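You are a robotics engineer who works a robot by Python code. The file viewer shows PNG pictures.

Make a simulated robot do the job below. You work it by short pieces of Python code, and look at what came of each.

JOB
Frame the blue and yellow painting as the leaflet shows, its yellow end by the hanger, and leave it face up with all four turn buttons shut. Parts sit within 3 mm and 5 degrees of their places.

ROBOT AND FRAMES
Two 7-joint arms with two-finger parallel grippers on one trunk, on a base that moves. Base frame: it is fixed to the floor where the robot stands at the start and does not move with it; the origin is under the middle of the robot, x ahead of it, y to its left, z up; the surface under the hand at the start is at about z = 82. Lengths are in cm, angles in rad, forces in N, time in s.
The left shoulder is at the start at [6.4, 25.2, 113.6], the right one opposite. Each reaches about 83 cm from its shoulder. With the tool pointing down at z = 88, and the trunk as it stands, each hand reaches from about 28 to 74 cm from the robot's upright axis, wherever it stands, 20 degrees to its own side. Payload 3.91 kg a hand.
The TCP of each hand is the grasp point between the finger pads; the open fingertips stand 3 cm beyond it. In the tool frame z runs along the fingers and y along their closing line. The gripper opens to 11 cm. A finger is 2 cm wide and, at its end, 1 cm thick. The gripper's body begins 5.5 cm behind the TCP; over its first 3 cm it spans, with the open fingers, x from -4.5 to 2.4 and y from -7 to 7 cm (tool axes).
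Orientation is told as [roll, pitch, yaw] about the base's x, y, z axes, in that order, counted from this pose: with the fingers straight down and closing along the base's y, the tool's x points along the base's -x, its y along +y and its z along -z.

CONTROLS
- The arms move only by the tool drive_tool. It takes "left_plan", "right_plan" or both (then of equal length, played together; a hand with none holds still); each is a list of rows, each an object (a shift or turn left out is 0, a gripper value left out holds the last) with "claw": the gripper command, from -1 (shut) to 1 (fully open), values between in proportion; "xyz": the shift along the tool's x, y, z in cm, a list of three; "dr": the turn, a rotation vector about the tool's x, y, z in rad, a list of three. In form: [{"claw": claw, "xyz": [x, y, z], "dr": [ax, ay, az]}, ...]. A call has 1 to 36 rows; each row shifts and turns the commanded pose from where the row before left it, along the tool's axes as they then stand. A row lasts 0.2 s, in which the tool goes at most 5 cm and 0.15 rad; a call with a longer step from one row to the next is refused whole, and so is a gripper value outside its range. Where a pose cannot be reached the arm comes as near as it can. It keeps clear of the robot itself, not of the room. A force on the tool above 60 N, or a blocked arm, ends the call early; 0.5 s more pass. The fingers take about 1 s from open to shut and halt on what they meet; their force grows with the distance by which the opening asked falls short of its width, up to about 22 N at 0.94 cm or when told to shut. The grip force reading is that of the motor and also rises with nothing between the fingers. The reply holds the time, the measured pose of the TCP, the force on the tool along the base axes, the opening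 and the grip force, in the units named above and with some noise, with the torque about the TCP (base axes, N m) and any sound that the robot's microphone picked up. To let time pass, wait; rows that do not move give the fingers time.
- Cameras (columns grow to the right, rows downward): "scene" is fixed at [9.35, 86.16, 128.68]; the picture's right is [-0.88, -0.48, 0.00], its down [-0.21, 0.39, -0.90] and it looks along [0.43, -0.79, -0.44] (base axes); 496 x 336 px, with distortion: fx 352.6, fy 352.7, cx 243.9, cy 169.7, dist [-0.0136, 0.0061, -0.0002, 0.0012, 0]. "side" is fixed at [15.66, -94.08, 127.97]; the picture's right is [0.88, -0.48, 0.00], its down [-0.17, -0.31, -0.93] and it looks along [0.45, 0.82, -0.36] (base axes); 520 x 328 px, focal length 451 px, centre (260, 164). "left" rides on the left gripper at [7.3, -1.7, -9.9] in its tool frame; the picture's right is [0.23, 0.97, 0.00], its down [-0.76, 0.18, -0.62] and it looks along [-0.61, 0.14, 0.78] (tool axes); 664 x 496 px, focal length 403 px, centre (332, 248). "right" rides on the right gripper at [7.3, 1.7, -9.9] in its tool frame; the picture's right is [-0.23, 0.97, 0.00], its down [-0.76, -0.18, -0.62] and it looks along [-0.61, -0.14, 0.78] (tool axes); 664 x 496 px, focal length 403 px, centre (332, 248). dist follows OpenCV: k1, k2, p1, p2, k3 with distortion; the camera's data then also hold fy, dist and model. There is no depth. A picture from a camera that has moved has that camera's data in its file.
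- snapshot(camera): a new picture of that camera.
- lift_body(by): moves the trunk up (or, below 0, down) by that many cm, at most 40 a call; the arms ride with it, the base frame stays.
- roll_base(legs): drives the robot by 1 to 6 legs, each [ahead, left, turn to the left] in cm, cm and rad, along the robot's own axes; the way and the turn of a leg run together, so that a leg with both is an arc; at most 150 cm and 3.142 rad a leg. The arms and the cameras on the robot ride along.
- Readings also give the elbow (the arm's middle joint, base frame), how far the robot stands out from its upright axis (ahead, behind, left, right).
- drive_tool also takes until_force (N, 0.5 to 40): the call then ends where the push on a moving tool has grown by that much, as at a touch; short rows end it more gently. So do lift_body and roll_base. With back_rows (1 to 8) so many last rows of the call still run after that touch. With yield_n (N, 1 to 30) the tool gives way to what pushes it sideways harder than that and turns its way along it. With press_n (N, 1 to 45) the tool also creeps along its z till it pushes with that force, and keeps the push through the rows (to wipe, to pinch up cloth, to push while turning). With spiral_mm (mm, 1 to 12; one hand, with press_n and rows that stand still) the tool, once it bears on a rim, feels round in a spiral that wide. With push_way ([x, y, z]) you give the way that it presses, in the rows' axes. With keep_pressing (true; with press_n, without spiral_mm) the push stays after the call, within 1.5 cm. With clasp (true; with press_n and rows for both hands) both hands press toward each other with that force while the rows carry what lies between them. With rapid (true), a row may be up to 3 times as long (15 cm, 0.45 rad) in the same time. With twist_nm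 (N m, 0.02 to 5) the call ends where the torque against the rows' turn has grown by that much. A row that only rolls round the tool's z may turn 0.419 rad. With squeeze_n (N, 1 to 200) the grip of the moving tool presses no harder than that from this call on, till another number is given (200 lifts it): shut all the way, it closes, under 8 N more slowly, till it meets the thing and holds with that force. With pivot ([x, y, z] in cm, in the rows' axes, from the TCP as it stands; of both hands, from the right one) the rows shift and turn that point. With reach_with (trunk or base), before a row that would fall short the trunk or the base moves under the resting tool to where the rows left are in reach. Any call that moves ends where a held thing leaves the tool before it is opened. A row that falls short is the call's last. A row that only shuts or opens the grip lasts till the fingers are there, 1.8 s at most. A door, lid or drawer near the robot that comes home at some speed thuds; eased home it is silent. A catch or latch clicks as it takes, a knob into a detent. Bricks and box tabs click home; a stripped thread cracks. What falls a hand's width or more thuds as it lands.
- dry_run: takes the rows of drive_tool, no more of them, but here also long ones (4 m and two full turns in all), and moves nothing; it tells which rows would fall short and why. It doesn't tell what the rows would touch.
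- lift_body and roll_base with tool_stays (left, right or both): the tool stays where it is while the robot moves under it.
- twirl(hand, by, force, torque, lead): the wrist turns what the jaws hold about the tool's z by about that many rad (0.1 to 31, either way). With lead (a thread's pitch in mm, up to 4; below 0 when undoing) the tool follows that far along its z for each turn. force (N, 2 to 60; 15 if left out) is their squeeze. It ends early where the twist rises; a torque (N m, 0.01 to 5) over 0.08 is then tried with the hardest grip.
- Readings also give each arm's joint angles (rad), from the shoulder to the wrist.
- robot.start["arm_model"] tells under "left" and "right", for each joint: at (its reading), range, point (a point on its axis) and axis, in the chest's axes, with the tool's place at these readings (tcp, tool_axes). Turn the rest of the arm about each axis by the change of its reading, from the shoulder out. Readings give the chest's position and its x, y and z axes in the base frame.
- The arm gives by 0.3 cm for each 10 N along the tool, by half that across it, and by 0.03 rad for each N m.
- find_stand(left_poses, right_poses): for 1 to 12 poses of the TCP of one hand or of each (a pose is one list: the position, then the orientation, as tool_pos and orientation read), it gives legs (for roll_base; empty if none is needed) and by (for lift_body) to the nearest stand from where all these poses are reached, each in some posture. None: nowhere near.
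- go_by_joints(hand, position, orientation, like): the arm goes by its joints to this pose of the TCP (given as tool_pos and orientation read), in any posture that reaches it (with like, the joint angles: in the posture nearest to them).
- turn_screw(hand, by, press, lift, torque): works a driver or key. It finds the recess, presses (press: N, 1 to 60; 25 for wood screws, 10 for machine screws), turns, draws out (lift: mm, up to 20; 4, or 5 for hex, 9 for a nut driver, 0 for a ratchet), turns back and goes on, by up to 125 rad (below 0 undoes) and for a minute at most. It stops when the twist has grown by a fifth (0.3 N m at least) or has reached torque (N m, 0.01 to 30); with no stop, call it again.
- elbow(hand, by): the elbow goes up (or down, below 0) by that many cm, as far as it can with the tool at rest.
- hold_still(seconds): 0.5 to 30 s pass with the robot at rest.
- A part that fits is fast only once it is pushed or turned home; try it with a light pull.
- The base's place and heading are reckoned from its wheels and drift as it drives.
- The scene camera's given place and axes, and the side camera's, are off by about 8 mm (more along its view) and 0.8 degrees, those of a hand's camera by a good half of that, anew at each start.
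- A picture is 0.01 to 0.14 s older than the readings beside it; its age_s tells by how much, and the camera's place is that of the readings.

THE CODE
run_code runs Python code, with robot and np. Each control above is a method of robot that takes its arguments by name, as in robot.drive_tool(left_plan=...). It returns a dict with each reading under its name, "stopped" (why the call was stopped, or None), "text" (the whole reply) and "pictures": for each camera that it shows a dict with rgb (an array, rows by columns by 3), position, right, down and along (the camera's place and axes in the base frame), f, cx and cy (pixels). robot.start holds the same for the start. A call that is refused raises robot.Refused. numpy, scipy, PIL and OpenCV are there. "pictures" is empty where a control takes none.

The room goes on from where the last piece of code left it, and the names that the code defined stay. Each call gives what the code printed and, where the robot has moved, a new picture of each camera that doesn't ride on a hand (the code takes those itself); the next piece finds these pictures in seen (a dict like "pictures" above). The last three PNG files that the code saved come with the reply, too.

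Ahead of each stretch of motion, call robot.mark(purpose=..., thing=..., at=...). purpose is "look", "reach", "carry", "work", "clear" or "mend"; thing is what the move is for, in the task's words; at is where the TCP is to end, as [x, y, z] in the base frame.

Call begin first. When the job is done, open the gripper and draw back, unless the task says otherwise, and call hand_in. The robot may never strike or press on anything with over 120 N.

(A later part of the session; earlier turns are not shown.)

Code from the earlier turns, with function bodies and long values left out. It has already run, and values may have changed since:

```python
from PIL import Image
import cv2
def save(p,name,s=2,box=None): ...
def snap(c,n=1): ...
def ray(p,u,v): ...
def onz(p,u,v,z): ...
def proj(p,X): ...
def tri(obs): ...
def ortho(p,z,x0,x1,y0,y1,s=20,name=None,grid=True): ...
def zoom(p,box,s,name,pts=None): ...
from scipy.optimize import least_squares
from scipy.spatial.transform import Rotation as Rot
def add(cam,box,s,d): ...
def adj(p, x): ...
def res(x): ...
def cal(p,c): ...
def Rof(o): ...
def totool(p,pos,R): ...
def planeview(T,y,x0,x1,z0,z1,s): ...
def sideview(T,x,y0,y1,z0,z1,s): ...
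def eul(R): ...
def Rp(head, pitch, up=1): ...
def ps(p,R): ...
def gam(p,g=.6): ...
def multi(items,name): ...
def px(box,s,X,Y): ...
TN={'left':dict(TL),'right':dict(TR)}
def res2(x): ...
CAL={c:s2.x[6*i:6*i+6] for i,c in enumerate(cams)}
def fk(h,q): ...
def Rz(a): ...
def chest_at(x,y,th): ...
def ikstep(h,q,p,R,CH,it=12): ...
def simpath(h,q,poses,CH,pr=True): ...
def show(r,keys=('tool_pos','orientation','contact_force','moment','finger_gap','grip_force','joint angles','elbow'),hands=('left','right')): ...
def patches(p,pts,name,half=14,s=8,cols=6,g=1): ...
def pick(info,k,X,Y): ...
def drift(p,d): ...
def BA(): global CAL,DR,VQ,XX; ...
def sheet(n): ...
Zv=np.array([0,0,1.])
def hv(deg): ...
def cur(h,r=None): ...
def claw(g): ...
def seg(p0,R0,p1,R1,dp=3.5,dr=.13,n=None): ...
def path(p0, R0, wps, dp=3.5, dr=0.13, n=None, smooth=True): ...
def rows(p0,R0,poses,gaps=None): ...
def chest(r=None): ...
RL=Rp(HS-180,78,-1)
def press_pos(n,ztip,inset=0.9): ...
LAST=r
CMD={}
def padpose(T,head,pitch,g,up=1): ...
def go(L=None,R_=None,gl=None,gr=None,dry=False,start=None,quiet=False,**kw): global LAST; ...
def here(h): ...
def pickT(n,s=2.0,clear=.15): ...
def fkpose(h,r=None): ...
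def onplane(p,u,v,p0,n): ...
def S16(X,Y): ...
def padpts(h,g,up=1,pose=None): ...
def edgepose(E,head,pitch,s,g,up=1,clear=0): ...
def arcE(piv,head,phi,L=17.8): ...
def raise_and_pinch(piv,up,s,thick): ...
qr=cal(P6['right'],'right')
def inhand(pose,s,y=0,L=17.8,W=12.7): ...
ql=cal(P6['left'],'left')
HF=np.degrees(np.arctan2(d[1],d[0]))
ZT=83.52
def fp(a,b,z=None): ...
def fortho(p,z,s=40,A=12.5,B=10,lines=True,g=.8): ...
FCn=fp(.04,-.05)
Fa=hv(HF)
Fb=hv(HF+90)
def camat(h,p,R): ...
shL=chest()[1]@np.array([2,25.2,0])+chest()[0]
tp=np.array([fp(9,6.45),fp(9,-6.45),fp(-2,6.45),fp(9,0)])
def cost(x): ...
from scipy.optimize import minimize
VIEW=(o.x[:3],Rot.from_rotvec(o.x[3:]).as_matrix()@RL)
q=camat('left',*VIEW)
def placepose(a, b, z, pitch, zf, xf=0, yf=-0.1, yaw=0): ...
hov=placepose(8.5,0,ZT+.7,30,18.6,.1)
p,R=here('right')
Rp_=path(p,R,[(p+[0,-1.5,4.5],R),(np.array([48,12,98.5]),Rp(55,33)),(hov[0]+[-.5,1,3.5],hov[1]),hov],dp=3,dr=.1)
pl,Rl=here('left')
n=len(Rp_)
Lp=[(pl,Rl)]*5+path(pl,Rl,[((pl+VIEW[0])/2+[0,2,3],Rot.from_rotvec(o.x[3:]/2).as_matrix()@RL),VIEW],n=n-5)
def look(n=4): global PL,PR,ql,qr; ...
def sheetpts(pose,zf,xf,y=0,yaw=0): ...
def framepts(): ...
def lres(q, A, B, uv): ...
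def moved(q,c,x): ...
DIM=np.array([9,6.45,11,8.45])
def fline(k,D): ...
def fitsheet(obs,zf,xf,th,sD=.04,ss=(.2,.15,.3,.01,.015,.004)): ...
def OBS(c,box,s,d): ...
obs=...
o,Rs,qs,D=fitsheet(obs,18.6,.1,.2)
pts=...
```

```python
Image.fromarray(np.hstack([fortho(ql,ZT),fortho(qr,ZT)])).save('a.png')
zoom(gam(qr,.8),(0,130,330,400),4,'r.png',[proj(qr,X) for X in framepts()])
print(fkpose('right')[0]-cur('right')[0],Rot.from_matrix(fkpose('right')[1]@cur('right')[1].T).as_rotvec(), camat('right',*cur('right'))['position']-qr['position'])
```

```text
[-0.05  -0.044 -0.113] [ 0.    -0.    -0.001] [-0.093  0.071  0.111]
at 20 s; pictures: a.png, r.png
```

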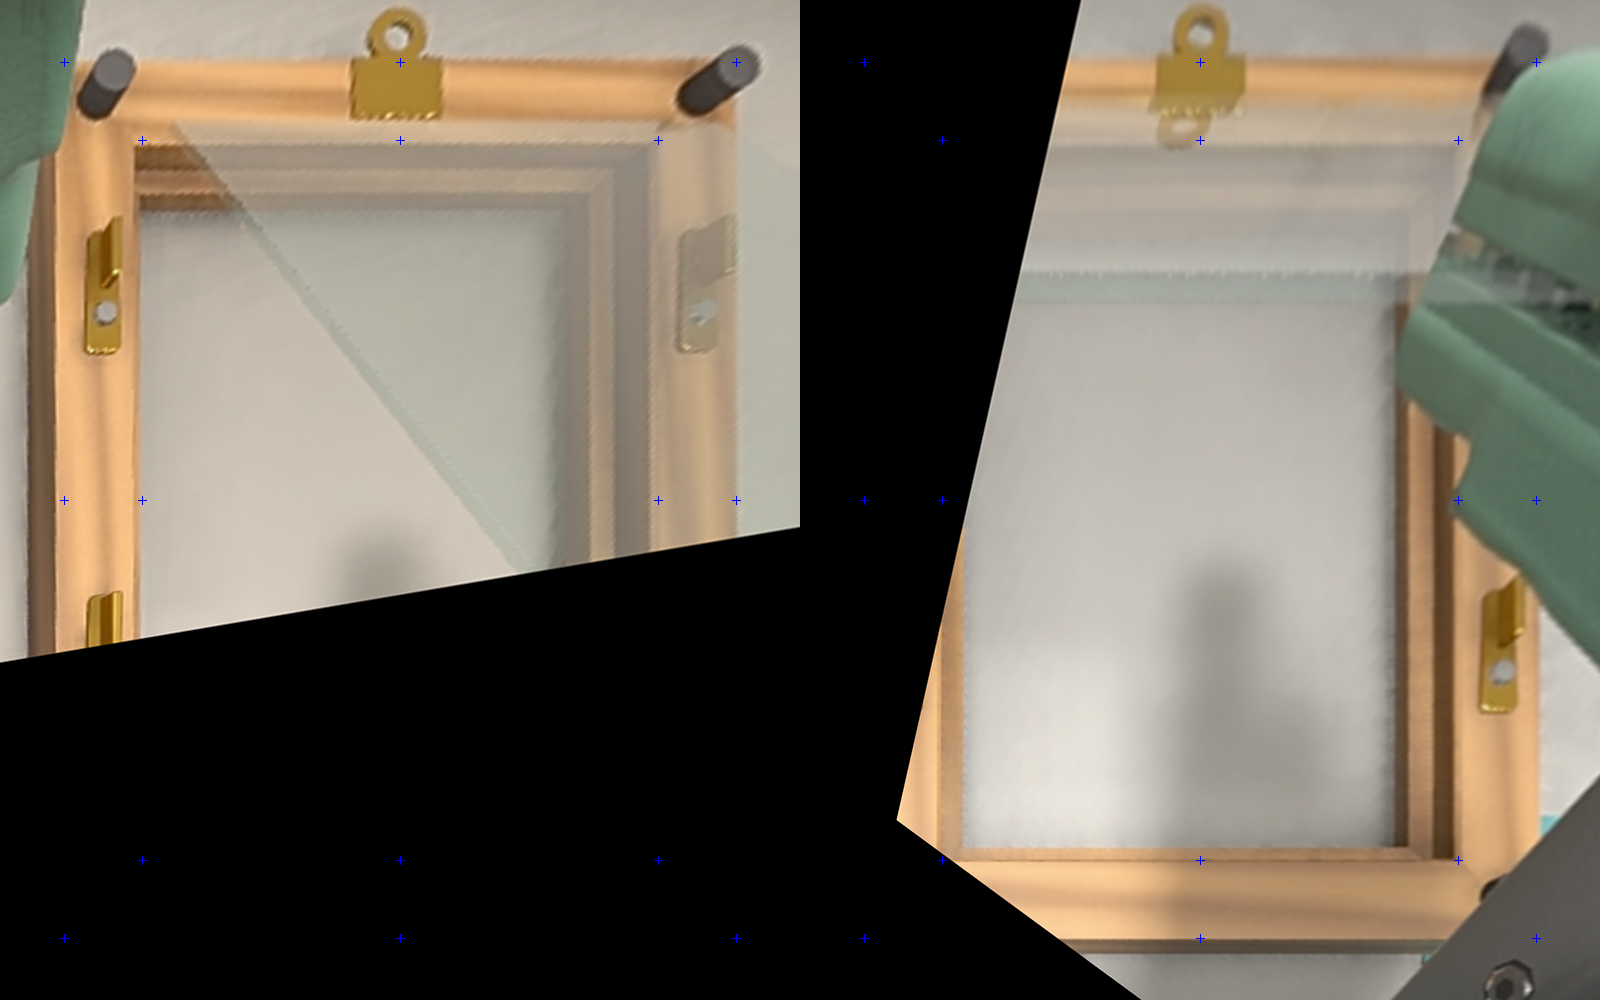

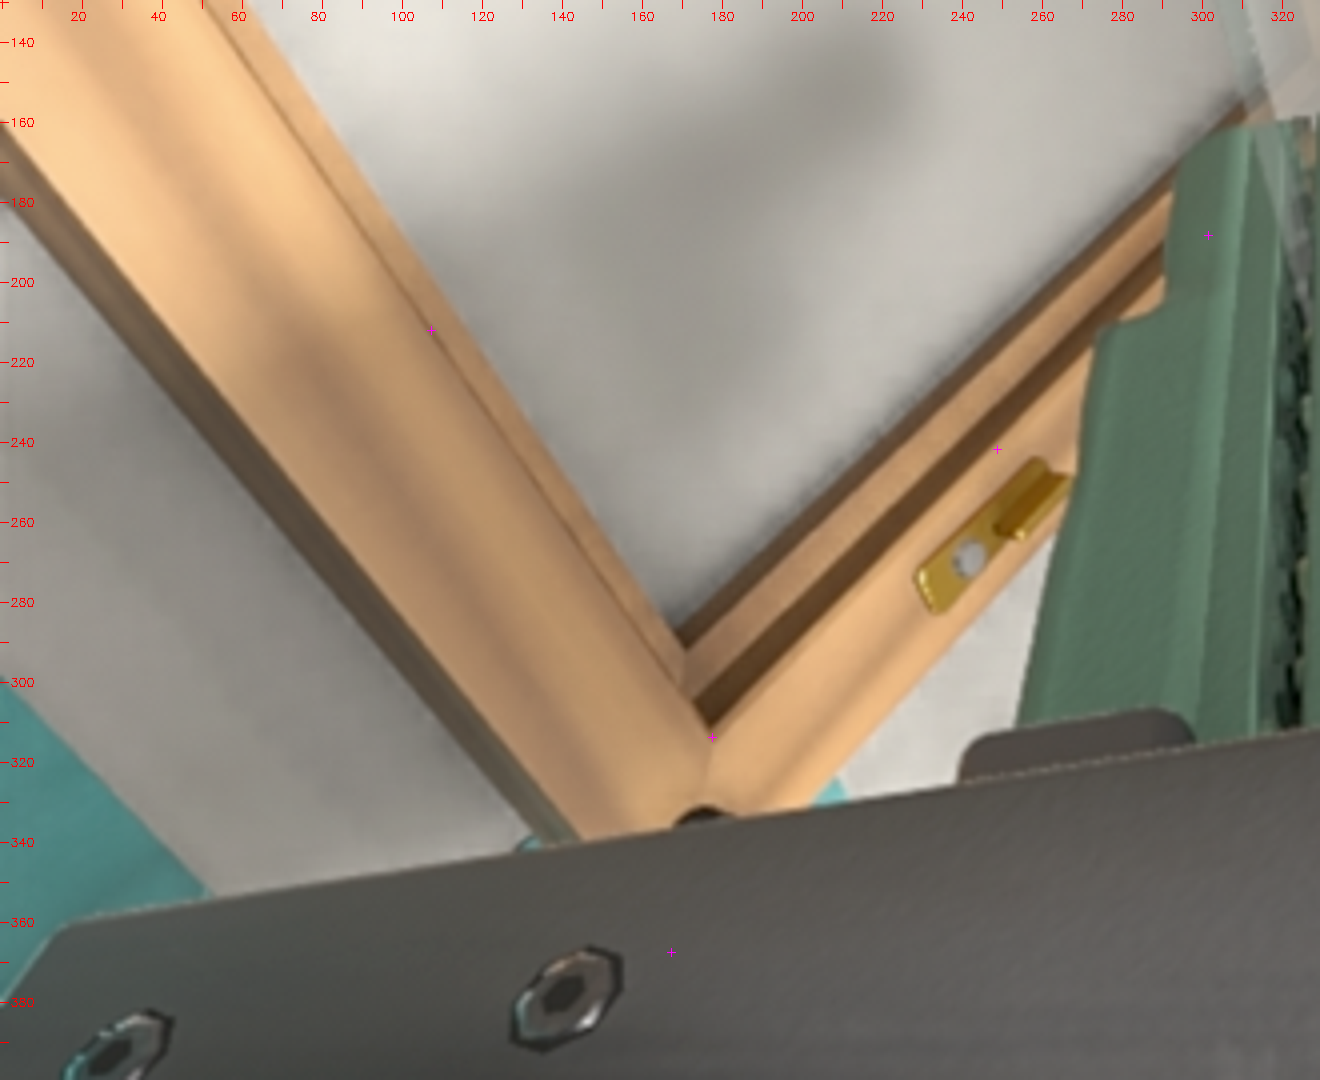

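```python
from scipy.ndimage import gaussian_filter1d
def edgefind(q,A,B,w=3.5,img=None):
    a,b=proj(q,A),proj(q,B);H,W=q['rgb'].shape[:2]
    if min(a.min(),b.min())<2 or max(a[0],b[0])>W-3 or max(a[1],b[1])>H-3: return None
    d=(b-a)/np.linalg.norm(b-a);n=np.array([-d[1],d[0]]);t=np.arange(-w-2,w+2.01,.125)
    uv=(a+(b-a)*np.linspace(0,1,40)[:,None])[:,None,:]+t[None,:,None]*n
    im=cv2.remap(q['rgb'].astype(np.float32),uv[...,0].astype(np.float32),uv[...,1].astype(np.float32),cv2.INTER_CUBIC)
    g=np.linalg.norm(gaussian_filter1d(np.median(im,0) if img=='med' else im.mean(0),4,axis=0,order=1),axis=1)*8
    g[np.abs(t)>w]=0;i=g.argmax()
    if abs(t[i])>w-.1: return None
    return (a+b)/2+t[i]*n,t[i],g[i]
def autoobs(c,q,k,A,B,ts,w=3.5,dt=.06):
    out=[]
    for t in ts:
        e=edgefind(q,A+(B-A)*(t-dt),A+(B-A)*(t+dt),w)
        if e: out.append((c,k,e[0]));print(f'{c}{k}@{t}:{e[1]:.1f}/{e[2]:.0f}',end='  ')
    return out
def fline(k,D):
    a,b=(D[0],D[1]) if k[0]=='r' else (D[2],D[3]); z=ZT-(.08 if k in('rF','rR') else .02)
    return {'L':(fp(-a,b,z),fp(a,b,z)),'R':(fp(-a,-b,z),fp(a,-b,z)),'F':(fp(a,-b,z),fp(a,b,z)),'N':(fp(-a,-b,z),fp(-a,b,z))}[k[1]]
def frameobs(qs,w=4):
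    ob=[]
    for c,d in (('l',dict(oL=[.45,.6,.75],oR=[.55,.65,.88],oF=[.25,.33,.7,.78],rL=[.4,.6,.8],rR=[.5,.7,.9],rF=[.2,.5,.9])),('r',dict(oF=[.2,.3,.63],oN=[.25,.5,.75],oR=[.25,.3],rR=[.1,.25,.4],rN=[.2,.5,.8]))):
        for k,ts in d.items(): ob+=autoobs(c,qs[c],k,*fline(k,DIM),ts,w)
    print();return ob
fo=frameobs({'l':ql,'r':qr})
def sline(o,Rs,k,th):
    y=th if k[2]=='t' else 0
    A,B={'L':([6.35,y,0],[6.35,y,-17.8]),'R':([-6.35,y,0],[-6.35,y,-17.8]),'F':([6.35,y,0],[-6.35,y,0]),'N':([6.35,y,-17.8],[-6.35,y,-17.8])}[k[1]]
    return o+Rs@A,o+Rs@B
def sheetobs(qs,o,Rs,th,w=2.5,left='sLb'):
    ob=[]
    for c,d in (('l',{left:[.2,.3,.4],'sRt':[.15,.25,.33,.4],'sFt':[.1,.25,.65,.8]}),('r',dict(sFt=[.33,.65,.85]))):
        for k,ts in d.items(): ob+=autoobs(c,qs[c],k,*sline(o,Rs,k,th),ts,w,.04)
    print();return ob
so_=sheetobs(qs,o,Rs,.2)
o,Rs,qs,D=fitsheet(fo+so_,18.6,.1,.2)
pts=[o+Rs@[x,y,z] for x in (6.35,-6.35) for y in (0,.2) for z in (0,-1,-2,-4,-6,-7)]+[fp(a,b) for a in (D[0],7.5) for b in (D[1],-D[1])]
multi([(ql,(225,165,290,230),10,[proj(qs['l'],X) for X in pts]),(ql,(130,35,195,100),10,[proj(qs['l'],X) for X in pts])],'a.png')
```

```text
loL@0.45:-2.8/115  loL@0.6:-2.5/121  loL@0.75:-2.2/112  loR@0.55:-0.1/33  loR@0.65:-0.2/28  loR@0.88:-0.2/20  loF@0.25:0.4/40  loF@0.33:0.5/45  loF@0.7:0.2/25  loF@0.78:0.1/25  lrL@0.4:-3.5/54  lrL@0.6:-3.4/37  lrL@0.8:-0.6/37  lrR@0.5:-1.1/47  lrR@0.7:-1.1/33  lrR@0.9:-1.1/20  lrF@0.2:0.0/38  lrF@0.5:0.0/42  lrF@0.9:-0.5/62  roF@0.2:0.5/26  roF@0.3:0.8/31  roN@0.25:0.9/54  roN@0.5:1.1/73  roR@0.25:0.6/34  roR@0.3:0.6/39  rrR@0.1:-0.6/79  rrR@0.25:-0.6/81  rrR@0.4:-0.6/74  rrN@0.2:0.8/22  rrN@0.5:0.9/23  rrN@0.8:-0.9/51  
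lsLb@0.4:0.2/18  lsRt@0.15:-0.1/9  lsRt@0.25:-0.5/10  lsRt@0.33:0.2/35  lsRt@0.4:0.4/13  lsFt@0.1:-0.2/20  lsFt@0.25:-1.9/24  lsFt@0.65:-1.1/30  lsFt@0.8:-1.2/30  rsFt@0.33:-1.6/26  rsFt@0.65:1.5/11  
l rL [-1.6]
l rL [-1.7]
l rL [0.8]
r rN [-1.2]
l sFt [-1.1]
r sFt [2.3]
cost 24.233352485573256 camL [ 0.058 -0.146  0.027  0.002  0.002  0.   ] camR [-0.008 -0.041 -0.007  0.001  0.001 -0.003] 
inhand [ 0.036 -0.026 -0.066  0.001 -0.006  0.002] D [ 9.004  6.434 11.001  8.49 ]
bottom corners FL FR NL NR
 [[ 8.361  6.34   0.985]
 [ 8.222 -6.359  1.033]
 [-7.048  6.542  9.893]
 [-7.187 -6.157  9.942]]
at 20 s; pictures: a.png
```

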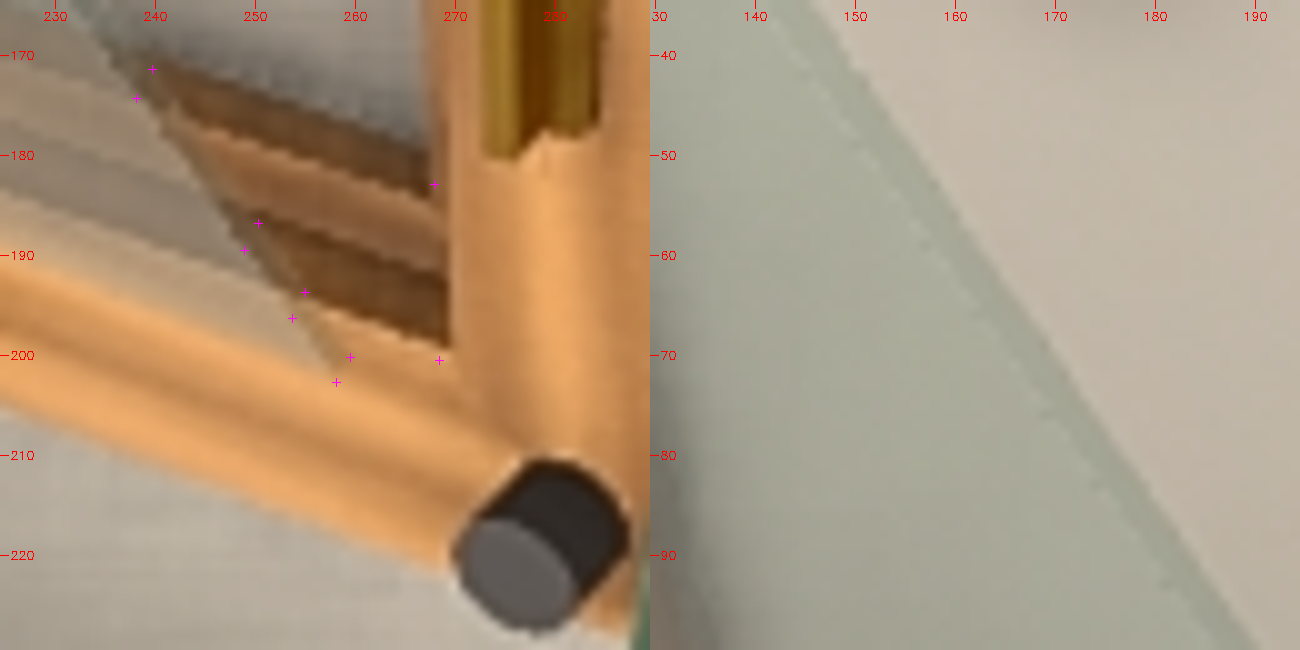

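```python
DIM=np.array([9.04,6.5,11.04,8.5])
for it in range(2):
    fo=frameobs(qs,2);so_=sheetobs(qs,o,Rs,.2,2)
    o,Rs,qs,D=fitsheet(fo+so_,18.6,.1,.2)
pts=[o+Rs@[x,y,z] for x in (6.35,-6.35) for y in (0,.2) for z in (0,-1,-2,-4,-6,-7)]+[fp(a,b) for a in (D[0],7.5) for b in (D[1],-D[1])]
multi([(ql,(225,165,290,230),10,[proj(qs['l'],X) for X in pts]),(qr,(300,60,370,160),7,[proj(qs['r'],o+Rs@[x,.2,0]) for x in range(-6,3)])],'a.png')
```

```text
loL@0.45:0.5/115  loL@0.6:0.2/119  loL@0.75:0.1/111  loR@0.55:0.1/33  loR@0.65:0.0/28  loR@0.88:-0.1/21  loF@0.25:-0.1/41  loF@0.33:0.0/45  loF@0.7:-0.2/25  loF@0.78:-0.4/25  lrL@0.4:-0.5/55  lrL@0.6:-0.8/39  lrL@0.8:1.8/37  lrR@0.5:-0.8/47  lrR@0.7:-0.8/33  lrR@0.9:-0.9/20  lrF@0.2:-0.5/39  lrF@0.5:-0.5/42  lrF@0.9:-0.9/69  roF@0.2:-0.4/26  roF@0.3:-0.1/31  roN@0.25:0.8/54  roN@0.5:1.4/74  roR@0.25:0.1/34  roR@0.3:0.1/39  rrR@0.1:-1.2/79  rrR@0.25:-1.0/81  rrR@0.4:-0.9/74  rrN@0.2:0.8/22  rrN@0.5:1.1/23  rrN@0.8:-0.1/51  
lsLb@0.3:-0.2/15  lsLb@0.4:0.0/18  lsRt@0.15:0.1/9  lsRt@0.25:-0.8/9  lsRt@0.33:0.1/38  lsRt@0.4:0.1/16  lsFt@0.1:0.4/20  lsFt@0.25:-1.2/24  lsFt@0.65:0.0/30  lsFt@0.8:0.1/31  rsFt@0.33:-0.6/26  
l rL [-1.5]
l rL [-1.6]
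l rL [1.]
r rN [-1.1]
l sFt [-1.2]
cost 19.215054967632266 camL [ 0.04  -0.075  0.073  0.001  0.002 -0.   ] camR [-0.057 -0.06   0.024  0.002  0.001 -0.003] 
inhand [ 0.069  0.014 -0.079 -0.001 -0.006  0.001] D [ 9.036  6.466 11.039  8.524]
bottom corners FL FR NL NR
 [[ 8.324  6.367  1.061]
 [ 8.187 -6.332  1.122]
 [-7.111  6.575  9.924]
 [-7.248 -6.124  9.984]]
loL@0.45:-0.1/116  loL@0.6:-0.2/120  loL@0.75:-0.2/111  loR@0.55:0.5/33  loR@0.65:0.4/28  loR@0.88:0.1/21  loF@0.25:0.2/41  loF@0.33:0.4/45  loF@0.7:0.1/25  loF@0.78:0.0/25  lrL@0.4:-1.0/54  lrL@0.6:-1.1/39  lrL@0.8:1.4/37  lrR@0.5:-0.4/47  lrR@0.7:-0.5/33  lrR@0.9:-0.6/20  lrF@0.2:-0.1/39  lrF@0.5:-0.1/42  lrF@0.9:-0.5/67  roF@0.2:-0.2/26  roF@0.3:0.0/31  roN@0.25:-0.1/54  roN@0.5:0.4/73  roR@0.25:0.5/34  roR@0.3:0.6/40  rrR@0.1:-0.8/79  rrR@0.25:-0.6/81  rrR@0.4:-0.5/74  rrN@0.2:0.0/22  rrN@0.5:0.4/23  rrN@0.8:-1.0/51  
lsLb@0.3:0.0/15  lsLb@0.4:0.1/19  lsRt@0.15:0.4/9  lsRt@0.25:-0.6/9  lsRt@0.33:0.1/37  lsRt@0.4:0.0/15  lsFt@0.1:0.4/20  lsFt@0.25:-1.1/24  lsFt@0.65:0.1/30  lsFt@0.8:0.1/30  rsFt@0.33:-0.1/26  
l rL [-1.6]
l rL [-1.6]
l rL [0.9]
r rN [-1.1]
l sFt [-1.2]
cost 18.9906482111279 camL [ 0.036 -0.078  0.068  0.001  0.002  0.   ] camR [-0.059 -0.058  0.025  0.001  0.001 -0.003] 
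inhand [ 0.086  0.018 -0.102 -0.001 -0.005  0.001] D [ 9.037  6.466 11.039  8.524]
bottom corners FL FR NL NR
 [[ 8.299  6.389  1.082]
 [ 8.174 -6.31   1.136]
 [-7.138  6.579  9.941]
 [-7.263 -6.12   9.996]]
at 20 s; pictures: a.png
```

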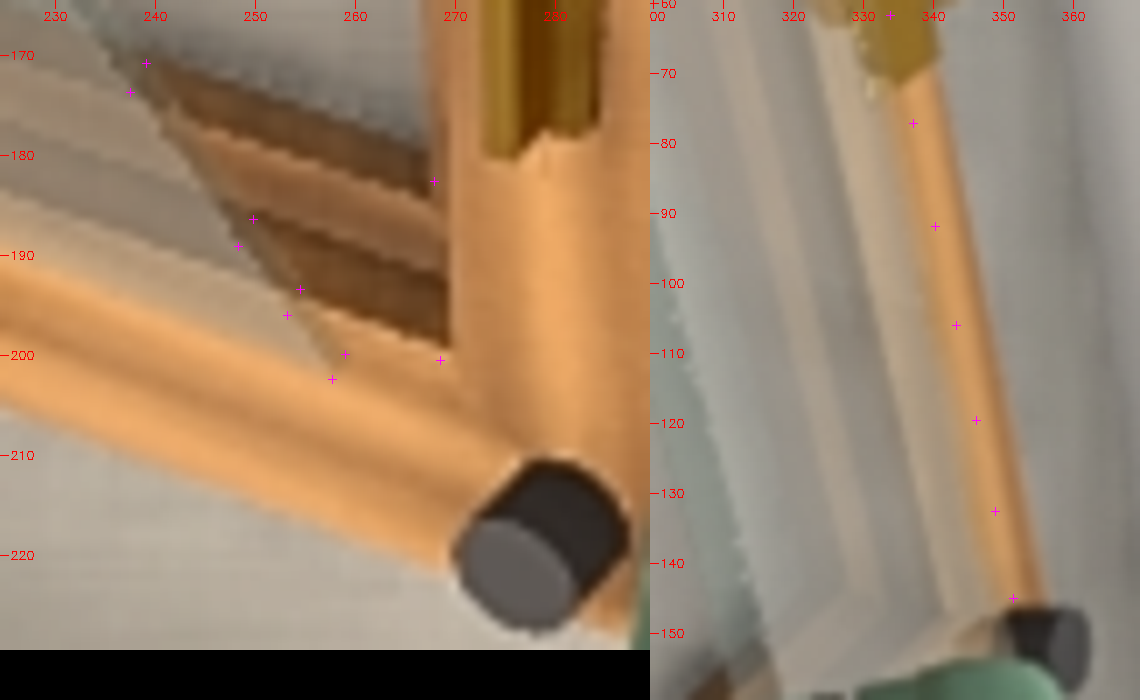

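```python
FCn=fp(0,.04);LEDGE=ZT-.72
def handfor(o,Rs,o2,Rs2,pose=None):
    p,R=pose or here('right');M=Rs2@Rs.T;return o2+M@(p-o),M@R
R30=Rp(HF,30,1)
w1=handfor(o,Rs,fp(8.5,0,ZT+.4),R30);w2=handfor(o,Rs,fp(8.68,0,ZT-.3),R30);w3=handfor(o,Rs,fp(8.85,0,LEDGE+.08),R30)
robot.mark(purpose='carry',thing='glass',at=[float(v) for v in w3[0]])
go(None,seg(*here('right'),*w1,n=2)+seg(*w1,*w2,n=3)+seg(*w2,*w3,n=2))
look()
qs2={'l':dict(qs['l'],rgb=ql['rgb']),'r':qr};o2=fp(8.85,0,LEDGE+.08)
pts=[o2+R30@[x,y,z] for x in (6.35,-6.35) for y in (0,.2) for z in (0,-1,-2,-4,-6,-8)]+[fp(a,b) for a in (D[0],7.5) for b in (6.5,-6.5)]
zoom(ql,(60,20,310,240),6,'l.png',[proj(qs2['l'],X) for X in pts]);zoom(gam(qr,.8),(200,0,400,200),5,'r.png',[proj(qr,X) for X in pts])
```

```text
right t 21.9 pos [58.2  -7.94 92.25] err [-0.102  0.151  0.352] [ 0.    -0.02  -0.002] F [-2.6, 0.3, 4.3] M [0.06, -0.61, 0.05] gap 0.16 22.0 q [ 0.82  0.83 -0.47  2.16 -2.88  1.11 -0.8 ]
STOP None ["right joints allow a turn about the tool's z of: [3.84, -2.094]"]
at 22 s; pictures: scene, side, l.png, r.png
```

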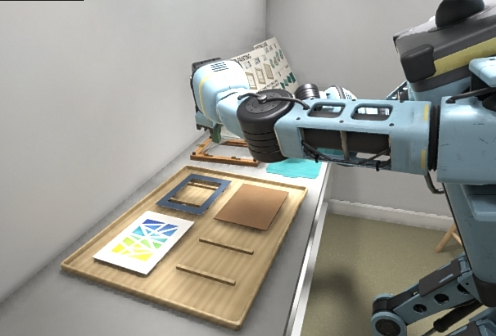

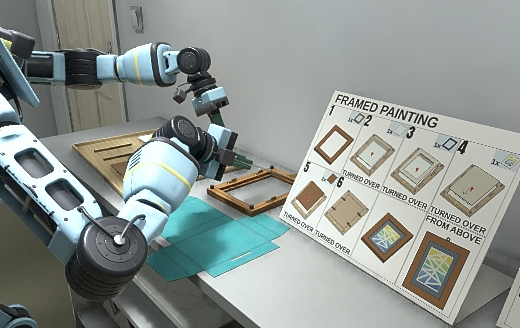

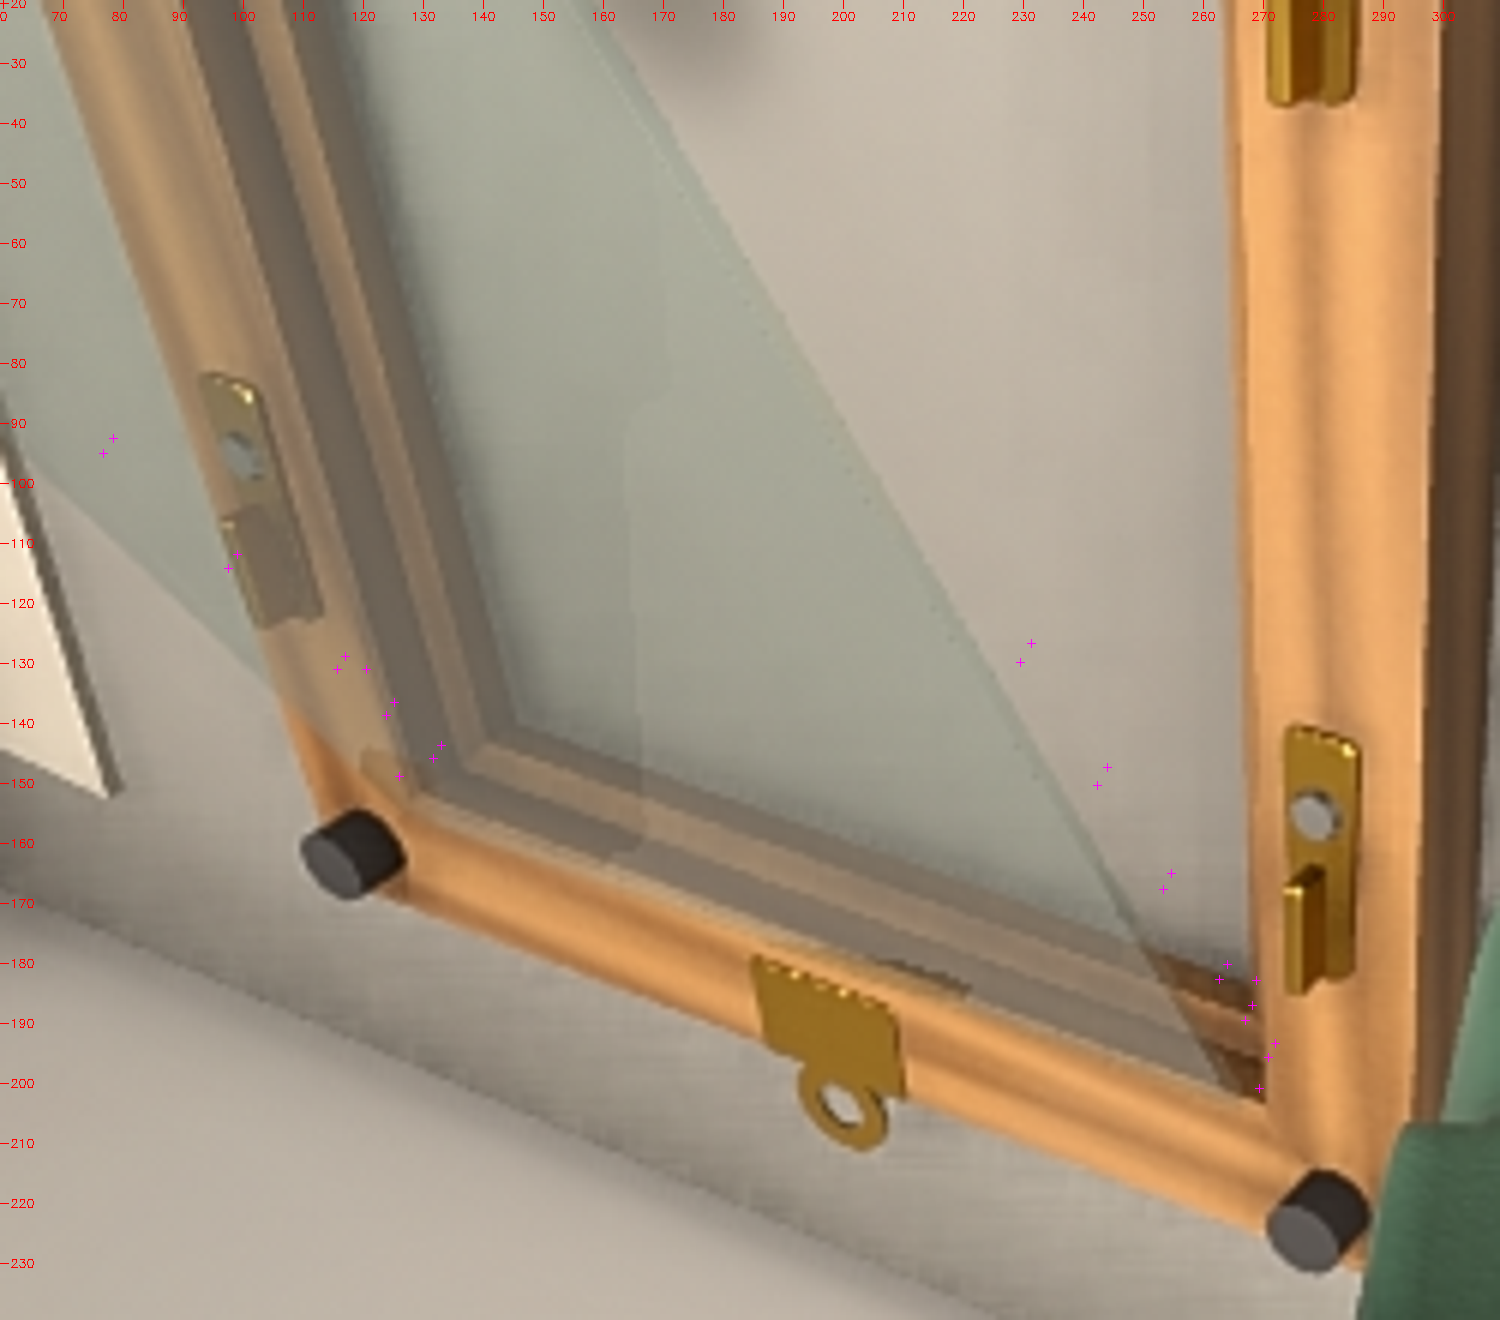

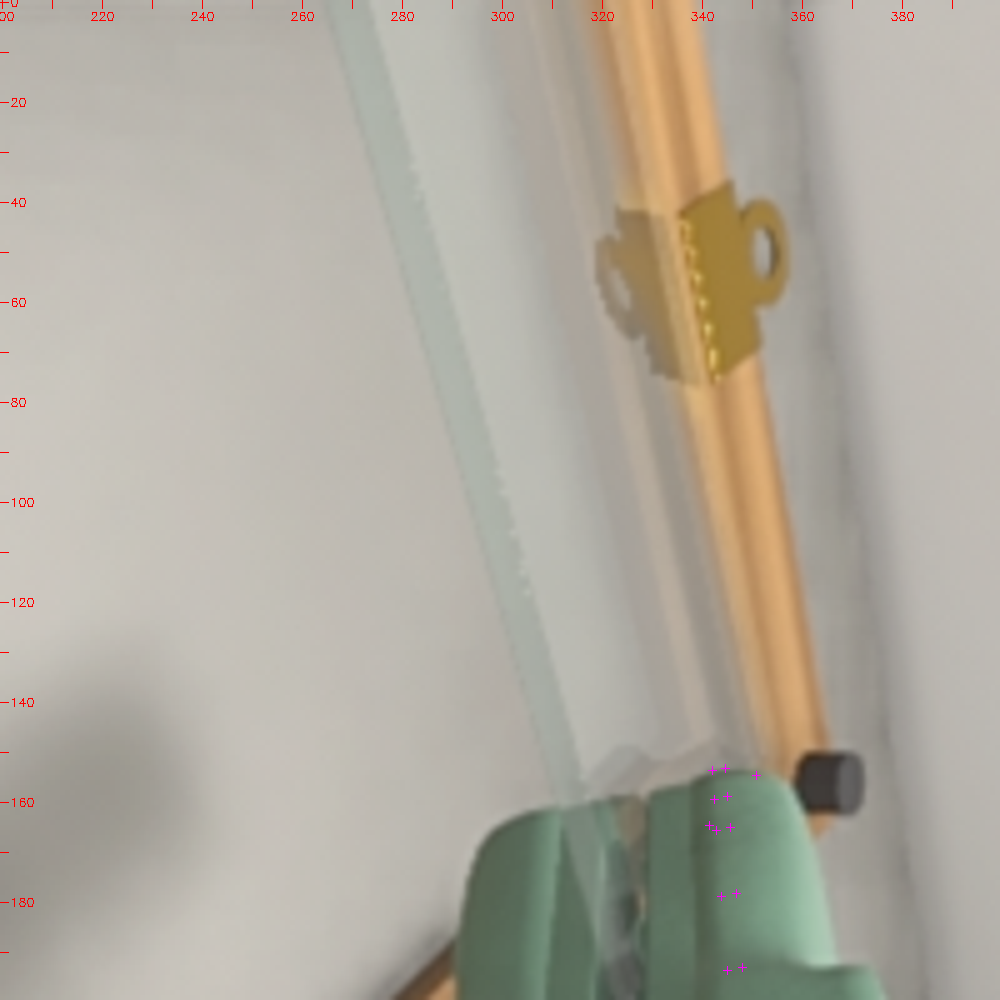

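```python
print(LAST['text'])
def ce(p,box,k=2.0):
    q=dict(p);im=p['rgb'].astype(float);m=im[box[1]:box[3],box[0]:box[2]].mean((0,1));q['rgb']=np.clip((im-m)*k+140,0,255).astype(np.uint8);return q
b1=(235,170,295,230);b2=(95,120,155,180)
multi([(ce(ql,b1),b1,12),(ce(ql,b2),b2,12)],'a.png')
Image.fromarray(np.hstack([fortho(qs2['l'],ZT),fortho(qr,ZT)])).save('b.png')
```

```text
t: 21.9
left_tool_pos: [60.9, 8.84, 94.73]
left_orientation: [-0.397, -0.146, 0.129]
left_contact_force: [0.2, 0.2, -1.5]
left_moment: [0.0, -0.01, 0.02]
left_finger_gap: 0.0
left_grip_force: 17.6
left_joint angles: [1.876, -0.15, -1.257, 0.813, 1.372, -1.306, 0.831]
left_elbow: [33.07, 34.17, 109.26]
right_tool_pos: [58.2, -7.94, 92.25]
right_orientation: [1.064, 0.0, -1.343]
right_contact_force: [-2.6, 0.3, 4.3]
right_moment: [0.06, -0.61, 0.05]
right_finger_gap: 0.16
right_grip_force: 22.0
right_joint angles: [0.82, 0.826, -0.469, 2.161, -2.885, 1.114, -0.799]
right_elbow: [23.25, -34.6, 92.45]
right joints allow a turn about the tool's z of: [3.84, -2.094]
trunk travel left (down, up): [-39.9, 11.5]
robot x, y, heading: [-1.77, 10.84, 0.171]
stands out: [65.6, 29.2, 31.5, 56.7]
chest position: [2.5, 11.32, 114.44]
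chest axes: [[0.879, 0.1529, -0.4517], [-0.1715, 0.9852, -0.0002], [0.445, 0.0776, 0.8922]]
at 22 s; pictures: a.png, b.png
```

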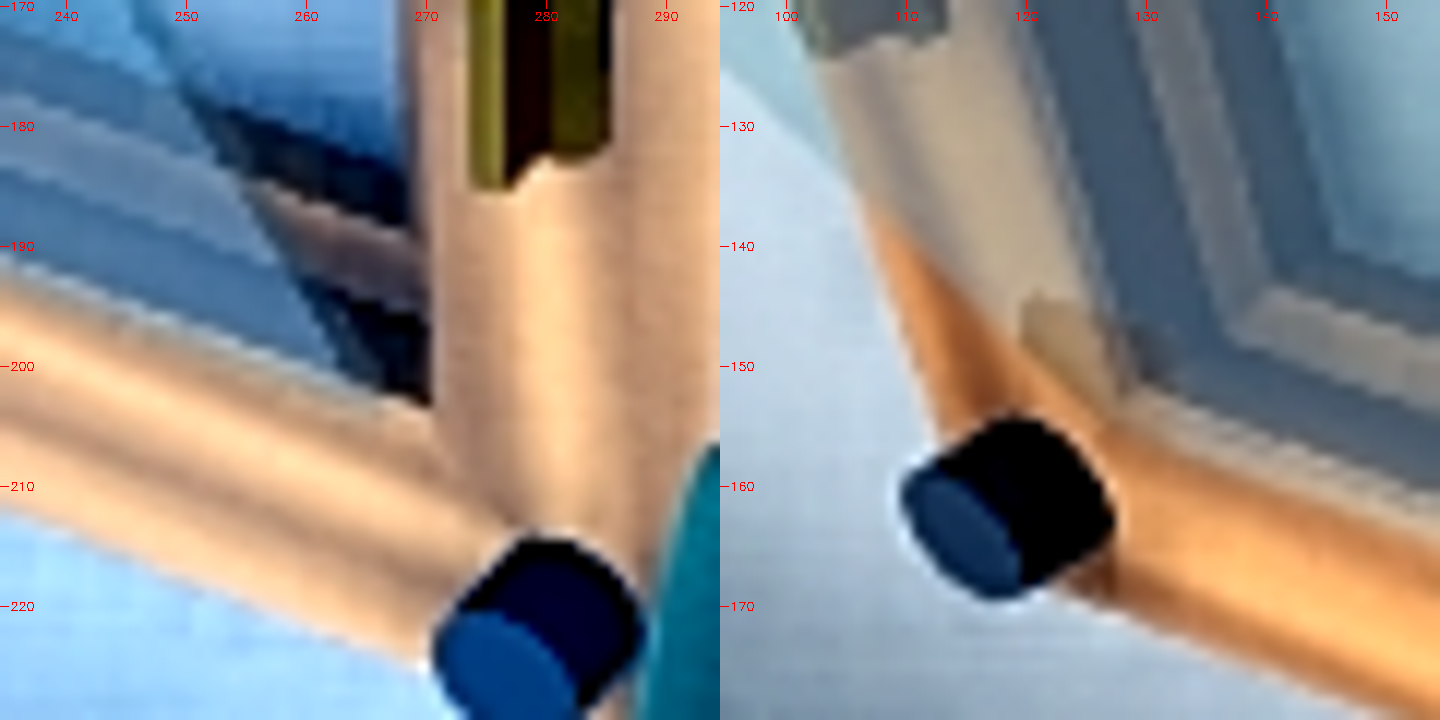

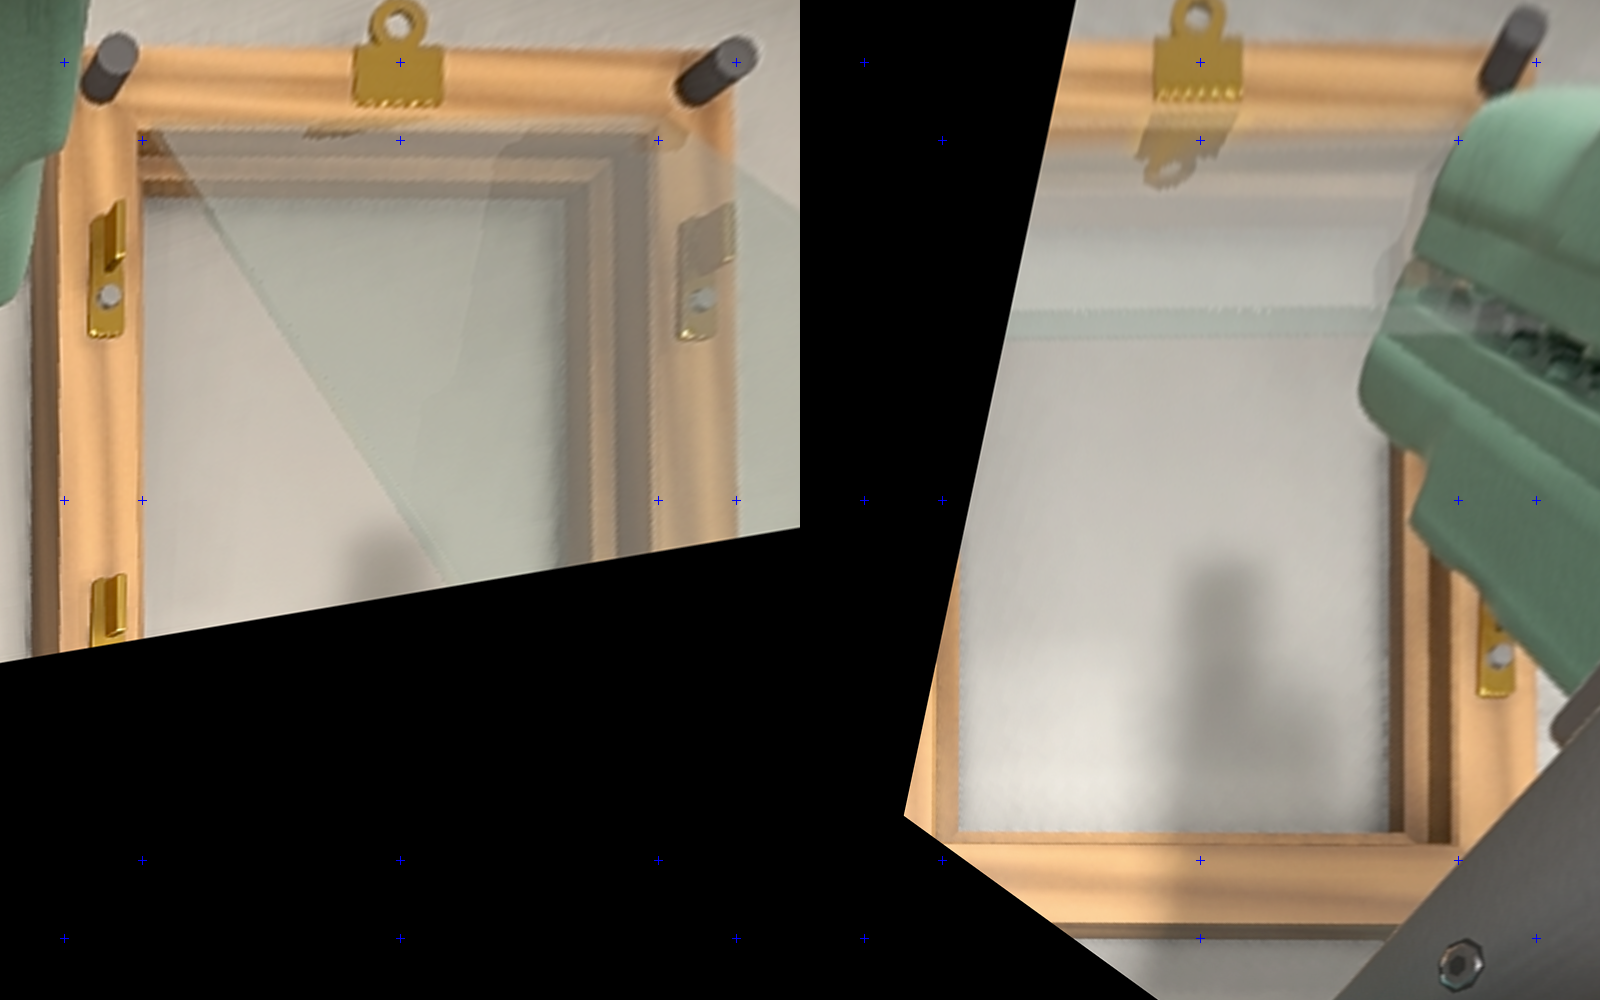

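```python
def swivel(h,p,R,q0,j3s):
    CH=chest();pc=CH[1].T@(p-CH[0]);Rc=CH[1].T@R;q=np.array(q0,float)
    for j3 in j3s:
        def f(x):
            qq=np.r_[x[:2],j3,x[2:]];pp,RR,_,_=fk(h,qq);return np.r_[(pp-pc)/30,Rot.from_matrix(RR@Rc.T).as_rotvec()]
        s_=least_squares(f,np.r_[q[:2],q[3:]]);q=np.r_[s_.x[:2],j3,s_.x[2:]];print(np.round(q,2),np.round(CH[1]@fk(h,q)[2][3]+CH[0]),'%.3f'%s_.cost)
for pit in (30,42,50):
    print(pit);swivel('right',*placepose(8.85,0,LEDGE,pit,18.6),LAST['right_joint angles'],[-.2,-.45,-.7,-1,-1.3])
print('rel');swivel('right',*edgepose(fp(-8.6,0,ZT+2.6),HF,70,2.2,6),LAST['right_joint angles'],[-.2,-.45,-.7,-1,-1.3])
```

```text
30
[ 0.7   0.52 -0.2   2.16 -2.9   1.23 -1.15] [ 21. -27.  86.] 0.000
[ 0.81  0.79 -0.45  2.16 -2.88  1.16 -0.83] [ 23. -34.  92.] 0.000
[ 0.98  0.96 -0.7   2.16 -2.88  1.1  -0.6 ] [ 25. -37.  97.] 0.000
[ 1.21  1.07 -1.    2.16 -2.9   1.06 -0.41] [ 27. -38. 101.] 0.000
[ 1.46  1.12 -1.3   2.16 -2.91  1.03 -0.26] [ 28. -39. 105.] 0.000
42
[ 0.95  0.45 -0.2   2.05 -2.77  1.57 -1.23] [ 27. -24.  88.] 0.000
[ 1.05  0.71 -0.45  2.05 -2.63  1.45 -0.97] [ 29. -31.  93.] 0.000
[ 1.21  0.88 -0.7   2.05 -2.55  1.33 -0.78] [ 30. -34.  98.] 0.000
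[ 1.43  1.   -1.    2.05 -2.5   1.22 -0.62] [ 30. -36. 103.] 0.000
[ 1.67  1.05 -1.3   2.05 -2.47  1.13 -0.49] [ 31. -37. 107.] 0.000
50
[ 1.11  0.38 -0.2   1.92 -2.74  1.75 -1.29] [ 31. -21.  90.] 0.000
[ 1.2   0.63 -0.45  1.92 -2.54  1.62 -1.05] [ 32. -28.  95.] 0.000
[ 1.34  0.8  -0.7   1.92 -2.41  1.48 -0.88] [ 32. -32. 100.] 0.000
[ 1.55  0.92 -1.    1.92 -2.3   1.35 -0.74] [ 33. -34. 105.] 0.000
[ 1.78  0.98 -1.3   1.92 -2.23  1.23 -0.63] [ 33. -35. 109.] 0.000
rel
[ 1.04  0.33 -0.2   1.78 -2.74  1.91 -1.34] [ 30. -20.  88.] 0.000
[ 1.12  0.56 -0.45  1.78 -2.48  1.78 -1.11] [ 31. -26.  92.] 0.000
[ 1.25  0.72 -0.7   1.78 -2.31  1.64 -0.96] [ 32. -30.  97.] 0.000
[ 1.45  0.84 -1.    1.78 -2.16  1.49 -0.84] [ 33. -32. 101.] 0.000
[ 1.66  0.9  -1.3   1.78 -2.05  1.35 -0.75] [ 34. -34. 106.] 0.000
at 22 s; pictures: none, as the robot has not moved
```

```python
FCn=fp(.4,0)
R45=Rp(HF,45,1);CMD['right']=w3
o3=o2.copy()
m1=handfor(o3,R30,fp(8.4,0,ZT+.3),Rp(HF,31,1),w3);m2=handfor(o3,R30,fp(8.3,0,ZT+.7),Rp(HF,37,1),w3);m3=handfor(o3,R30,fp(8.3,0,ZT+.45),R45,w3)
robot.mark(purpose='mend',thing='glass',at=[float(v) for v in m3[0]])
go(None,seg(*w3,*m1,n=3)+seg(*m1,*m2,n=3)+seg(*m2,*m3,n=4));print(LAST['right_elbow'])
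look()
ql=dict(qs['l'],rgb=ql['rgb'])
pts=sheetpts(cur('right'),18.5,.18,.1)+framepts()
zoom(ql,(60,20,310,240),6,'l.png',[proj(ql,X) for X in pts]);zoom(gam(qr,.8),(200,0,400,200),5,'r.png',[proj(qr,X) for X in pts])
Image.fromarray(np.hstack([fortho(ql,ZT),fortho(qr,ZT)])).save('b.png')
```

```text
right t 24.1 pos [60.82 -7.45 96.98] err [-0.137  0.046  0.218] [-0.    -0.002 -0.003] F [0.0, -0.3, -0.6] M [0.0, 0.02, 0.0] gap 0.14 22.0 q [ 1.17  0.76 -0.52  2.01 -2.52  1.48 -0.94]
STOP None ["right joints allow a turn about the tool's z of: [4.363, -2.443]"]
[30.41, -31.15, 96.18]
at 24 s; pictures: scene, side, l.png, r.png, b.png
```

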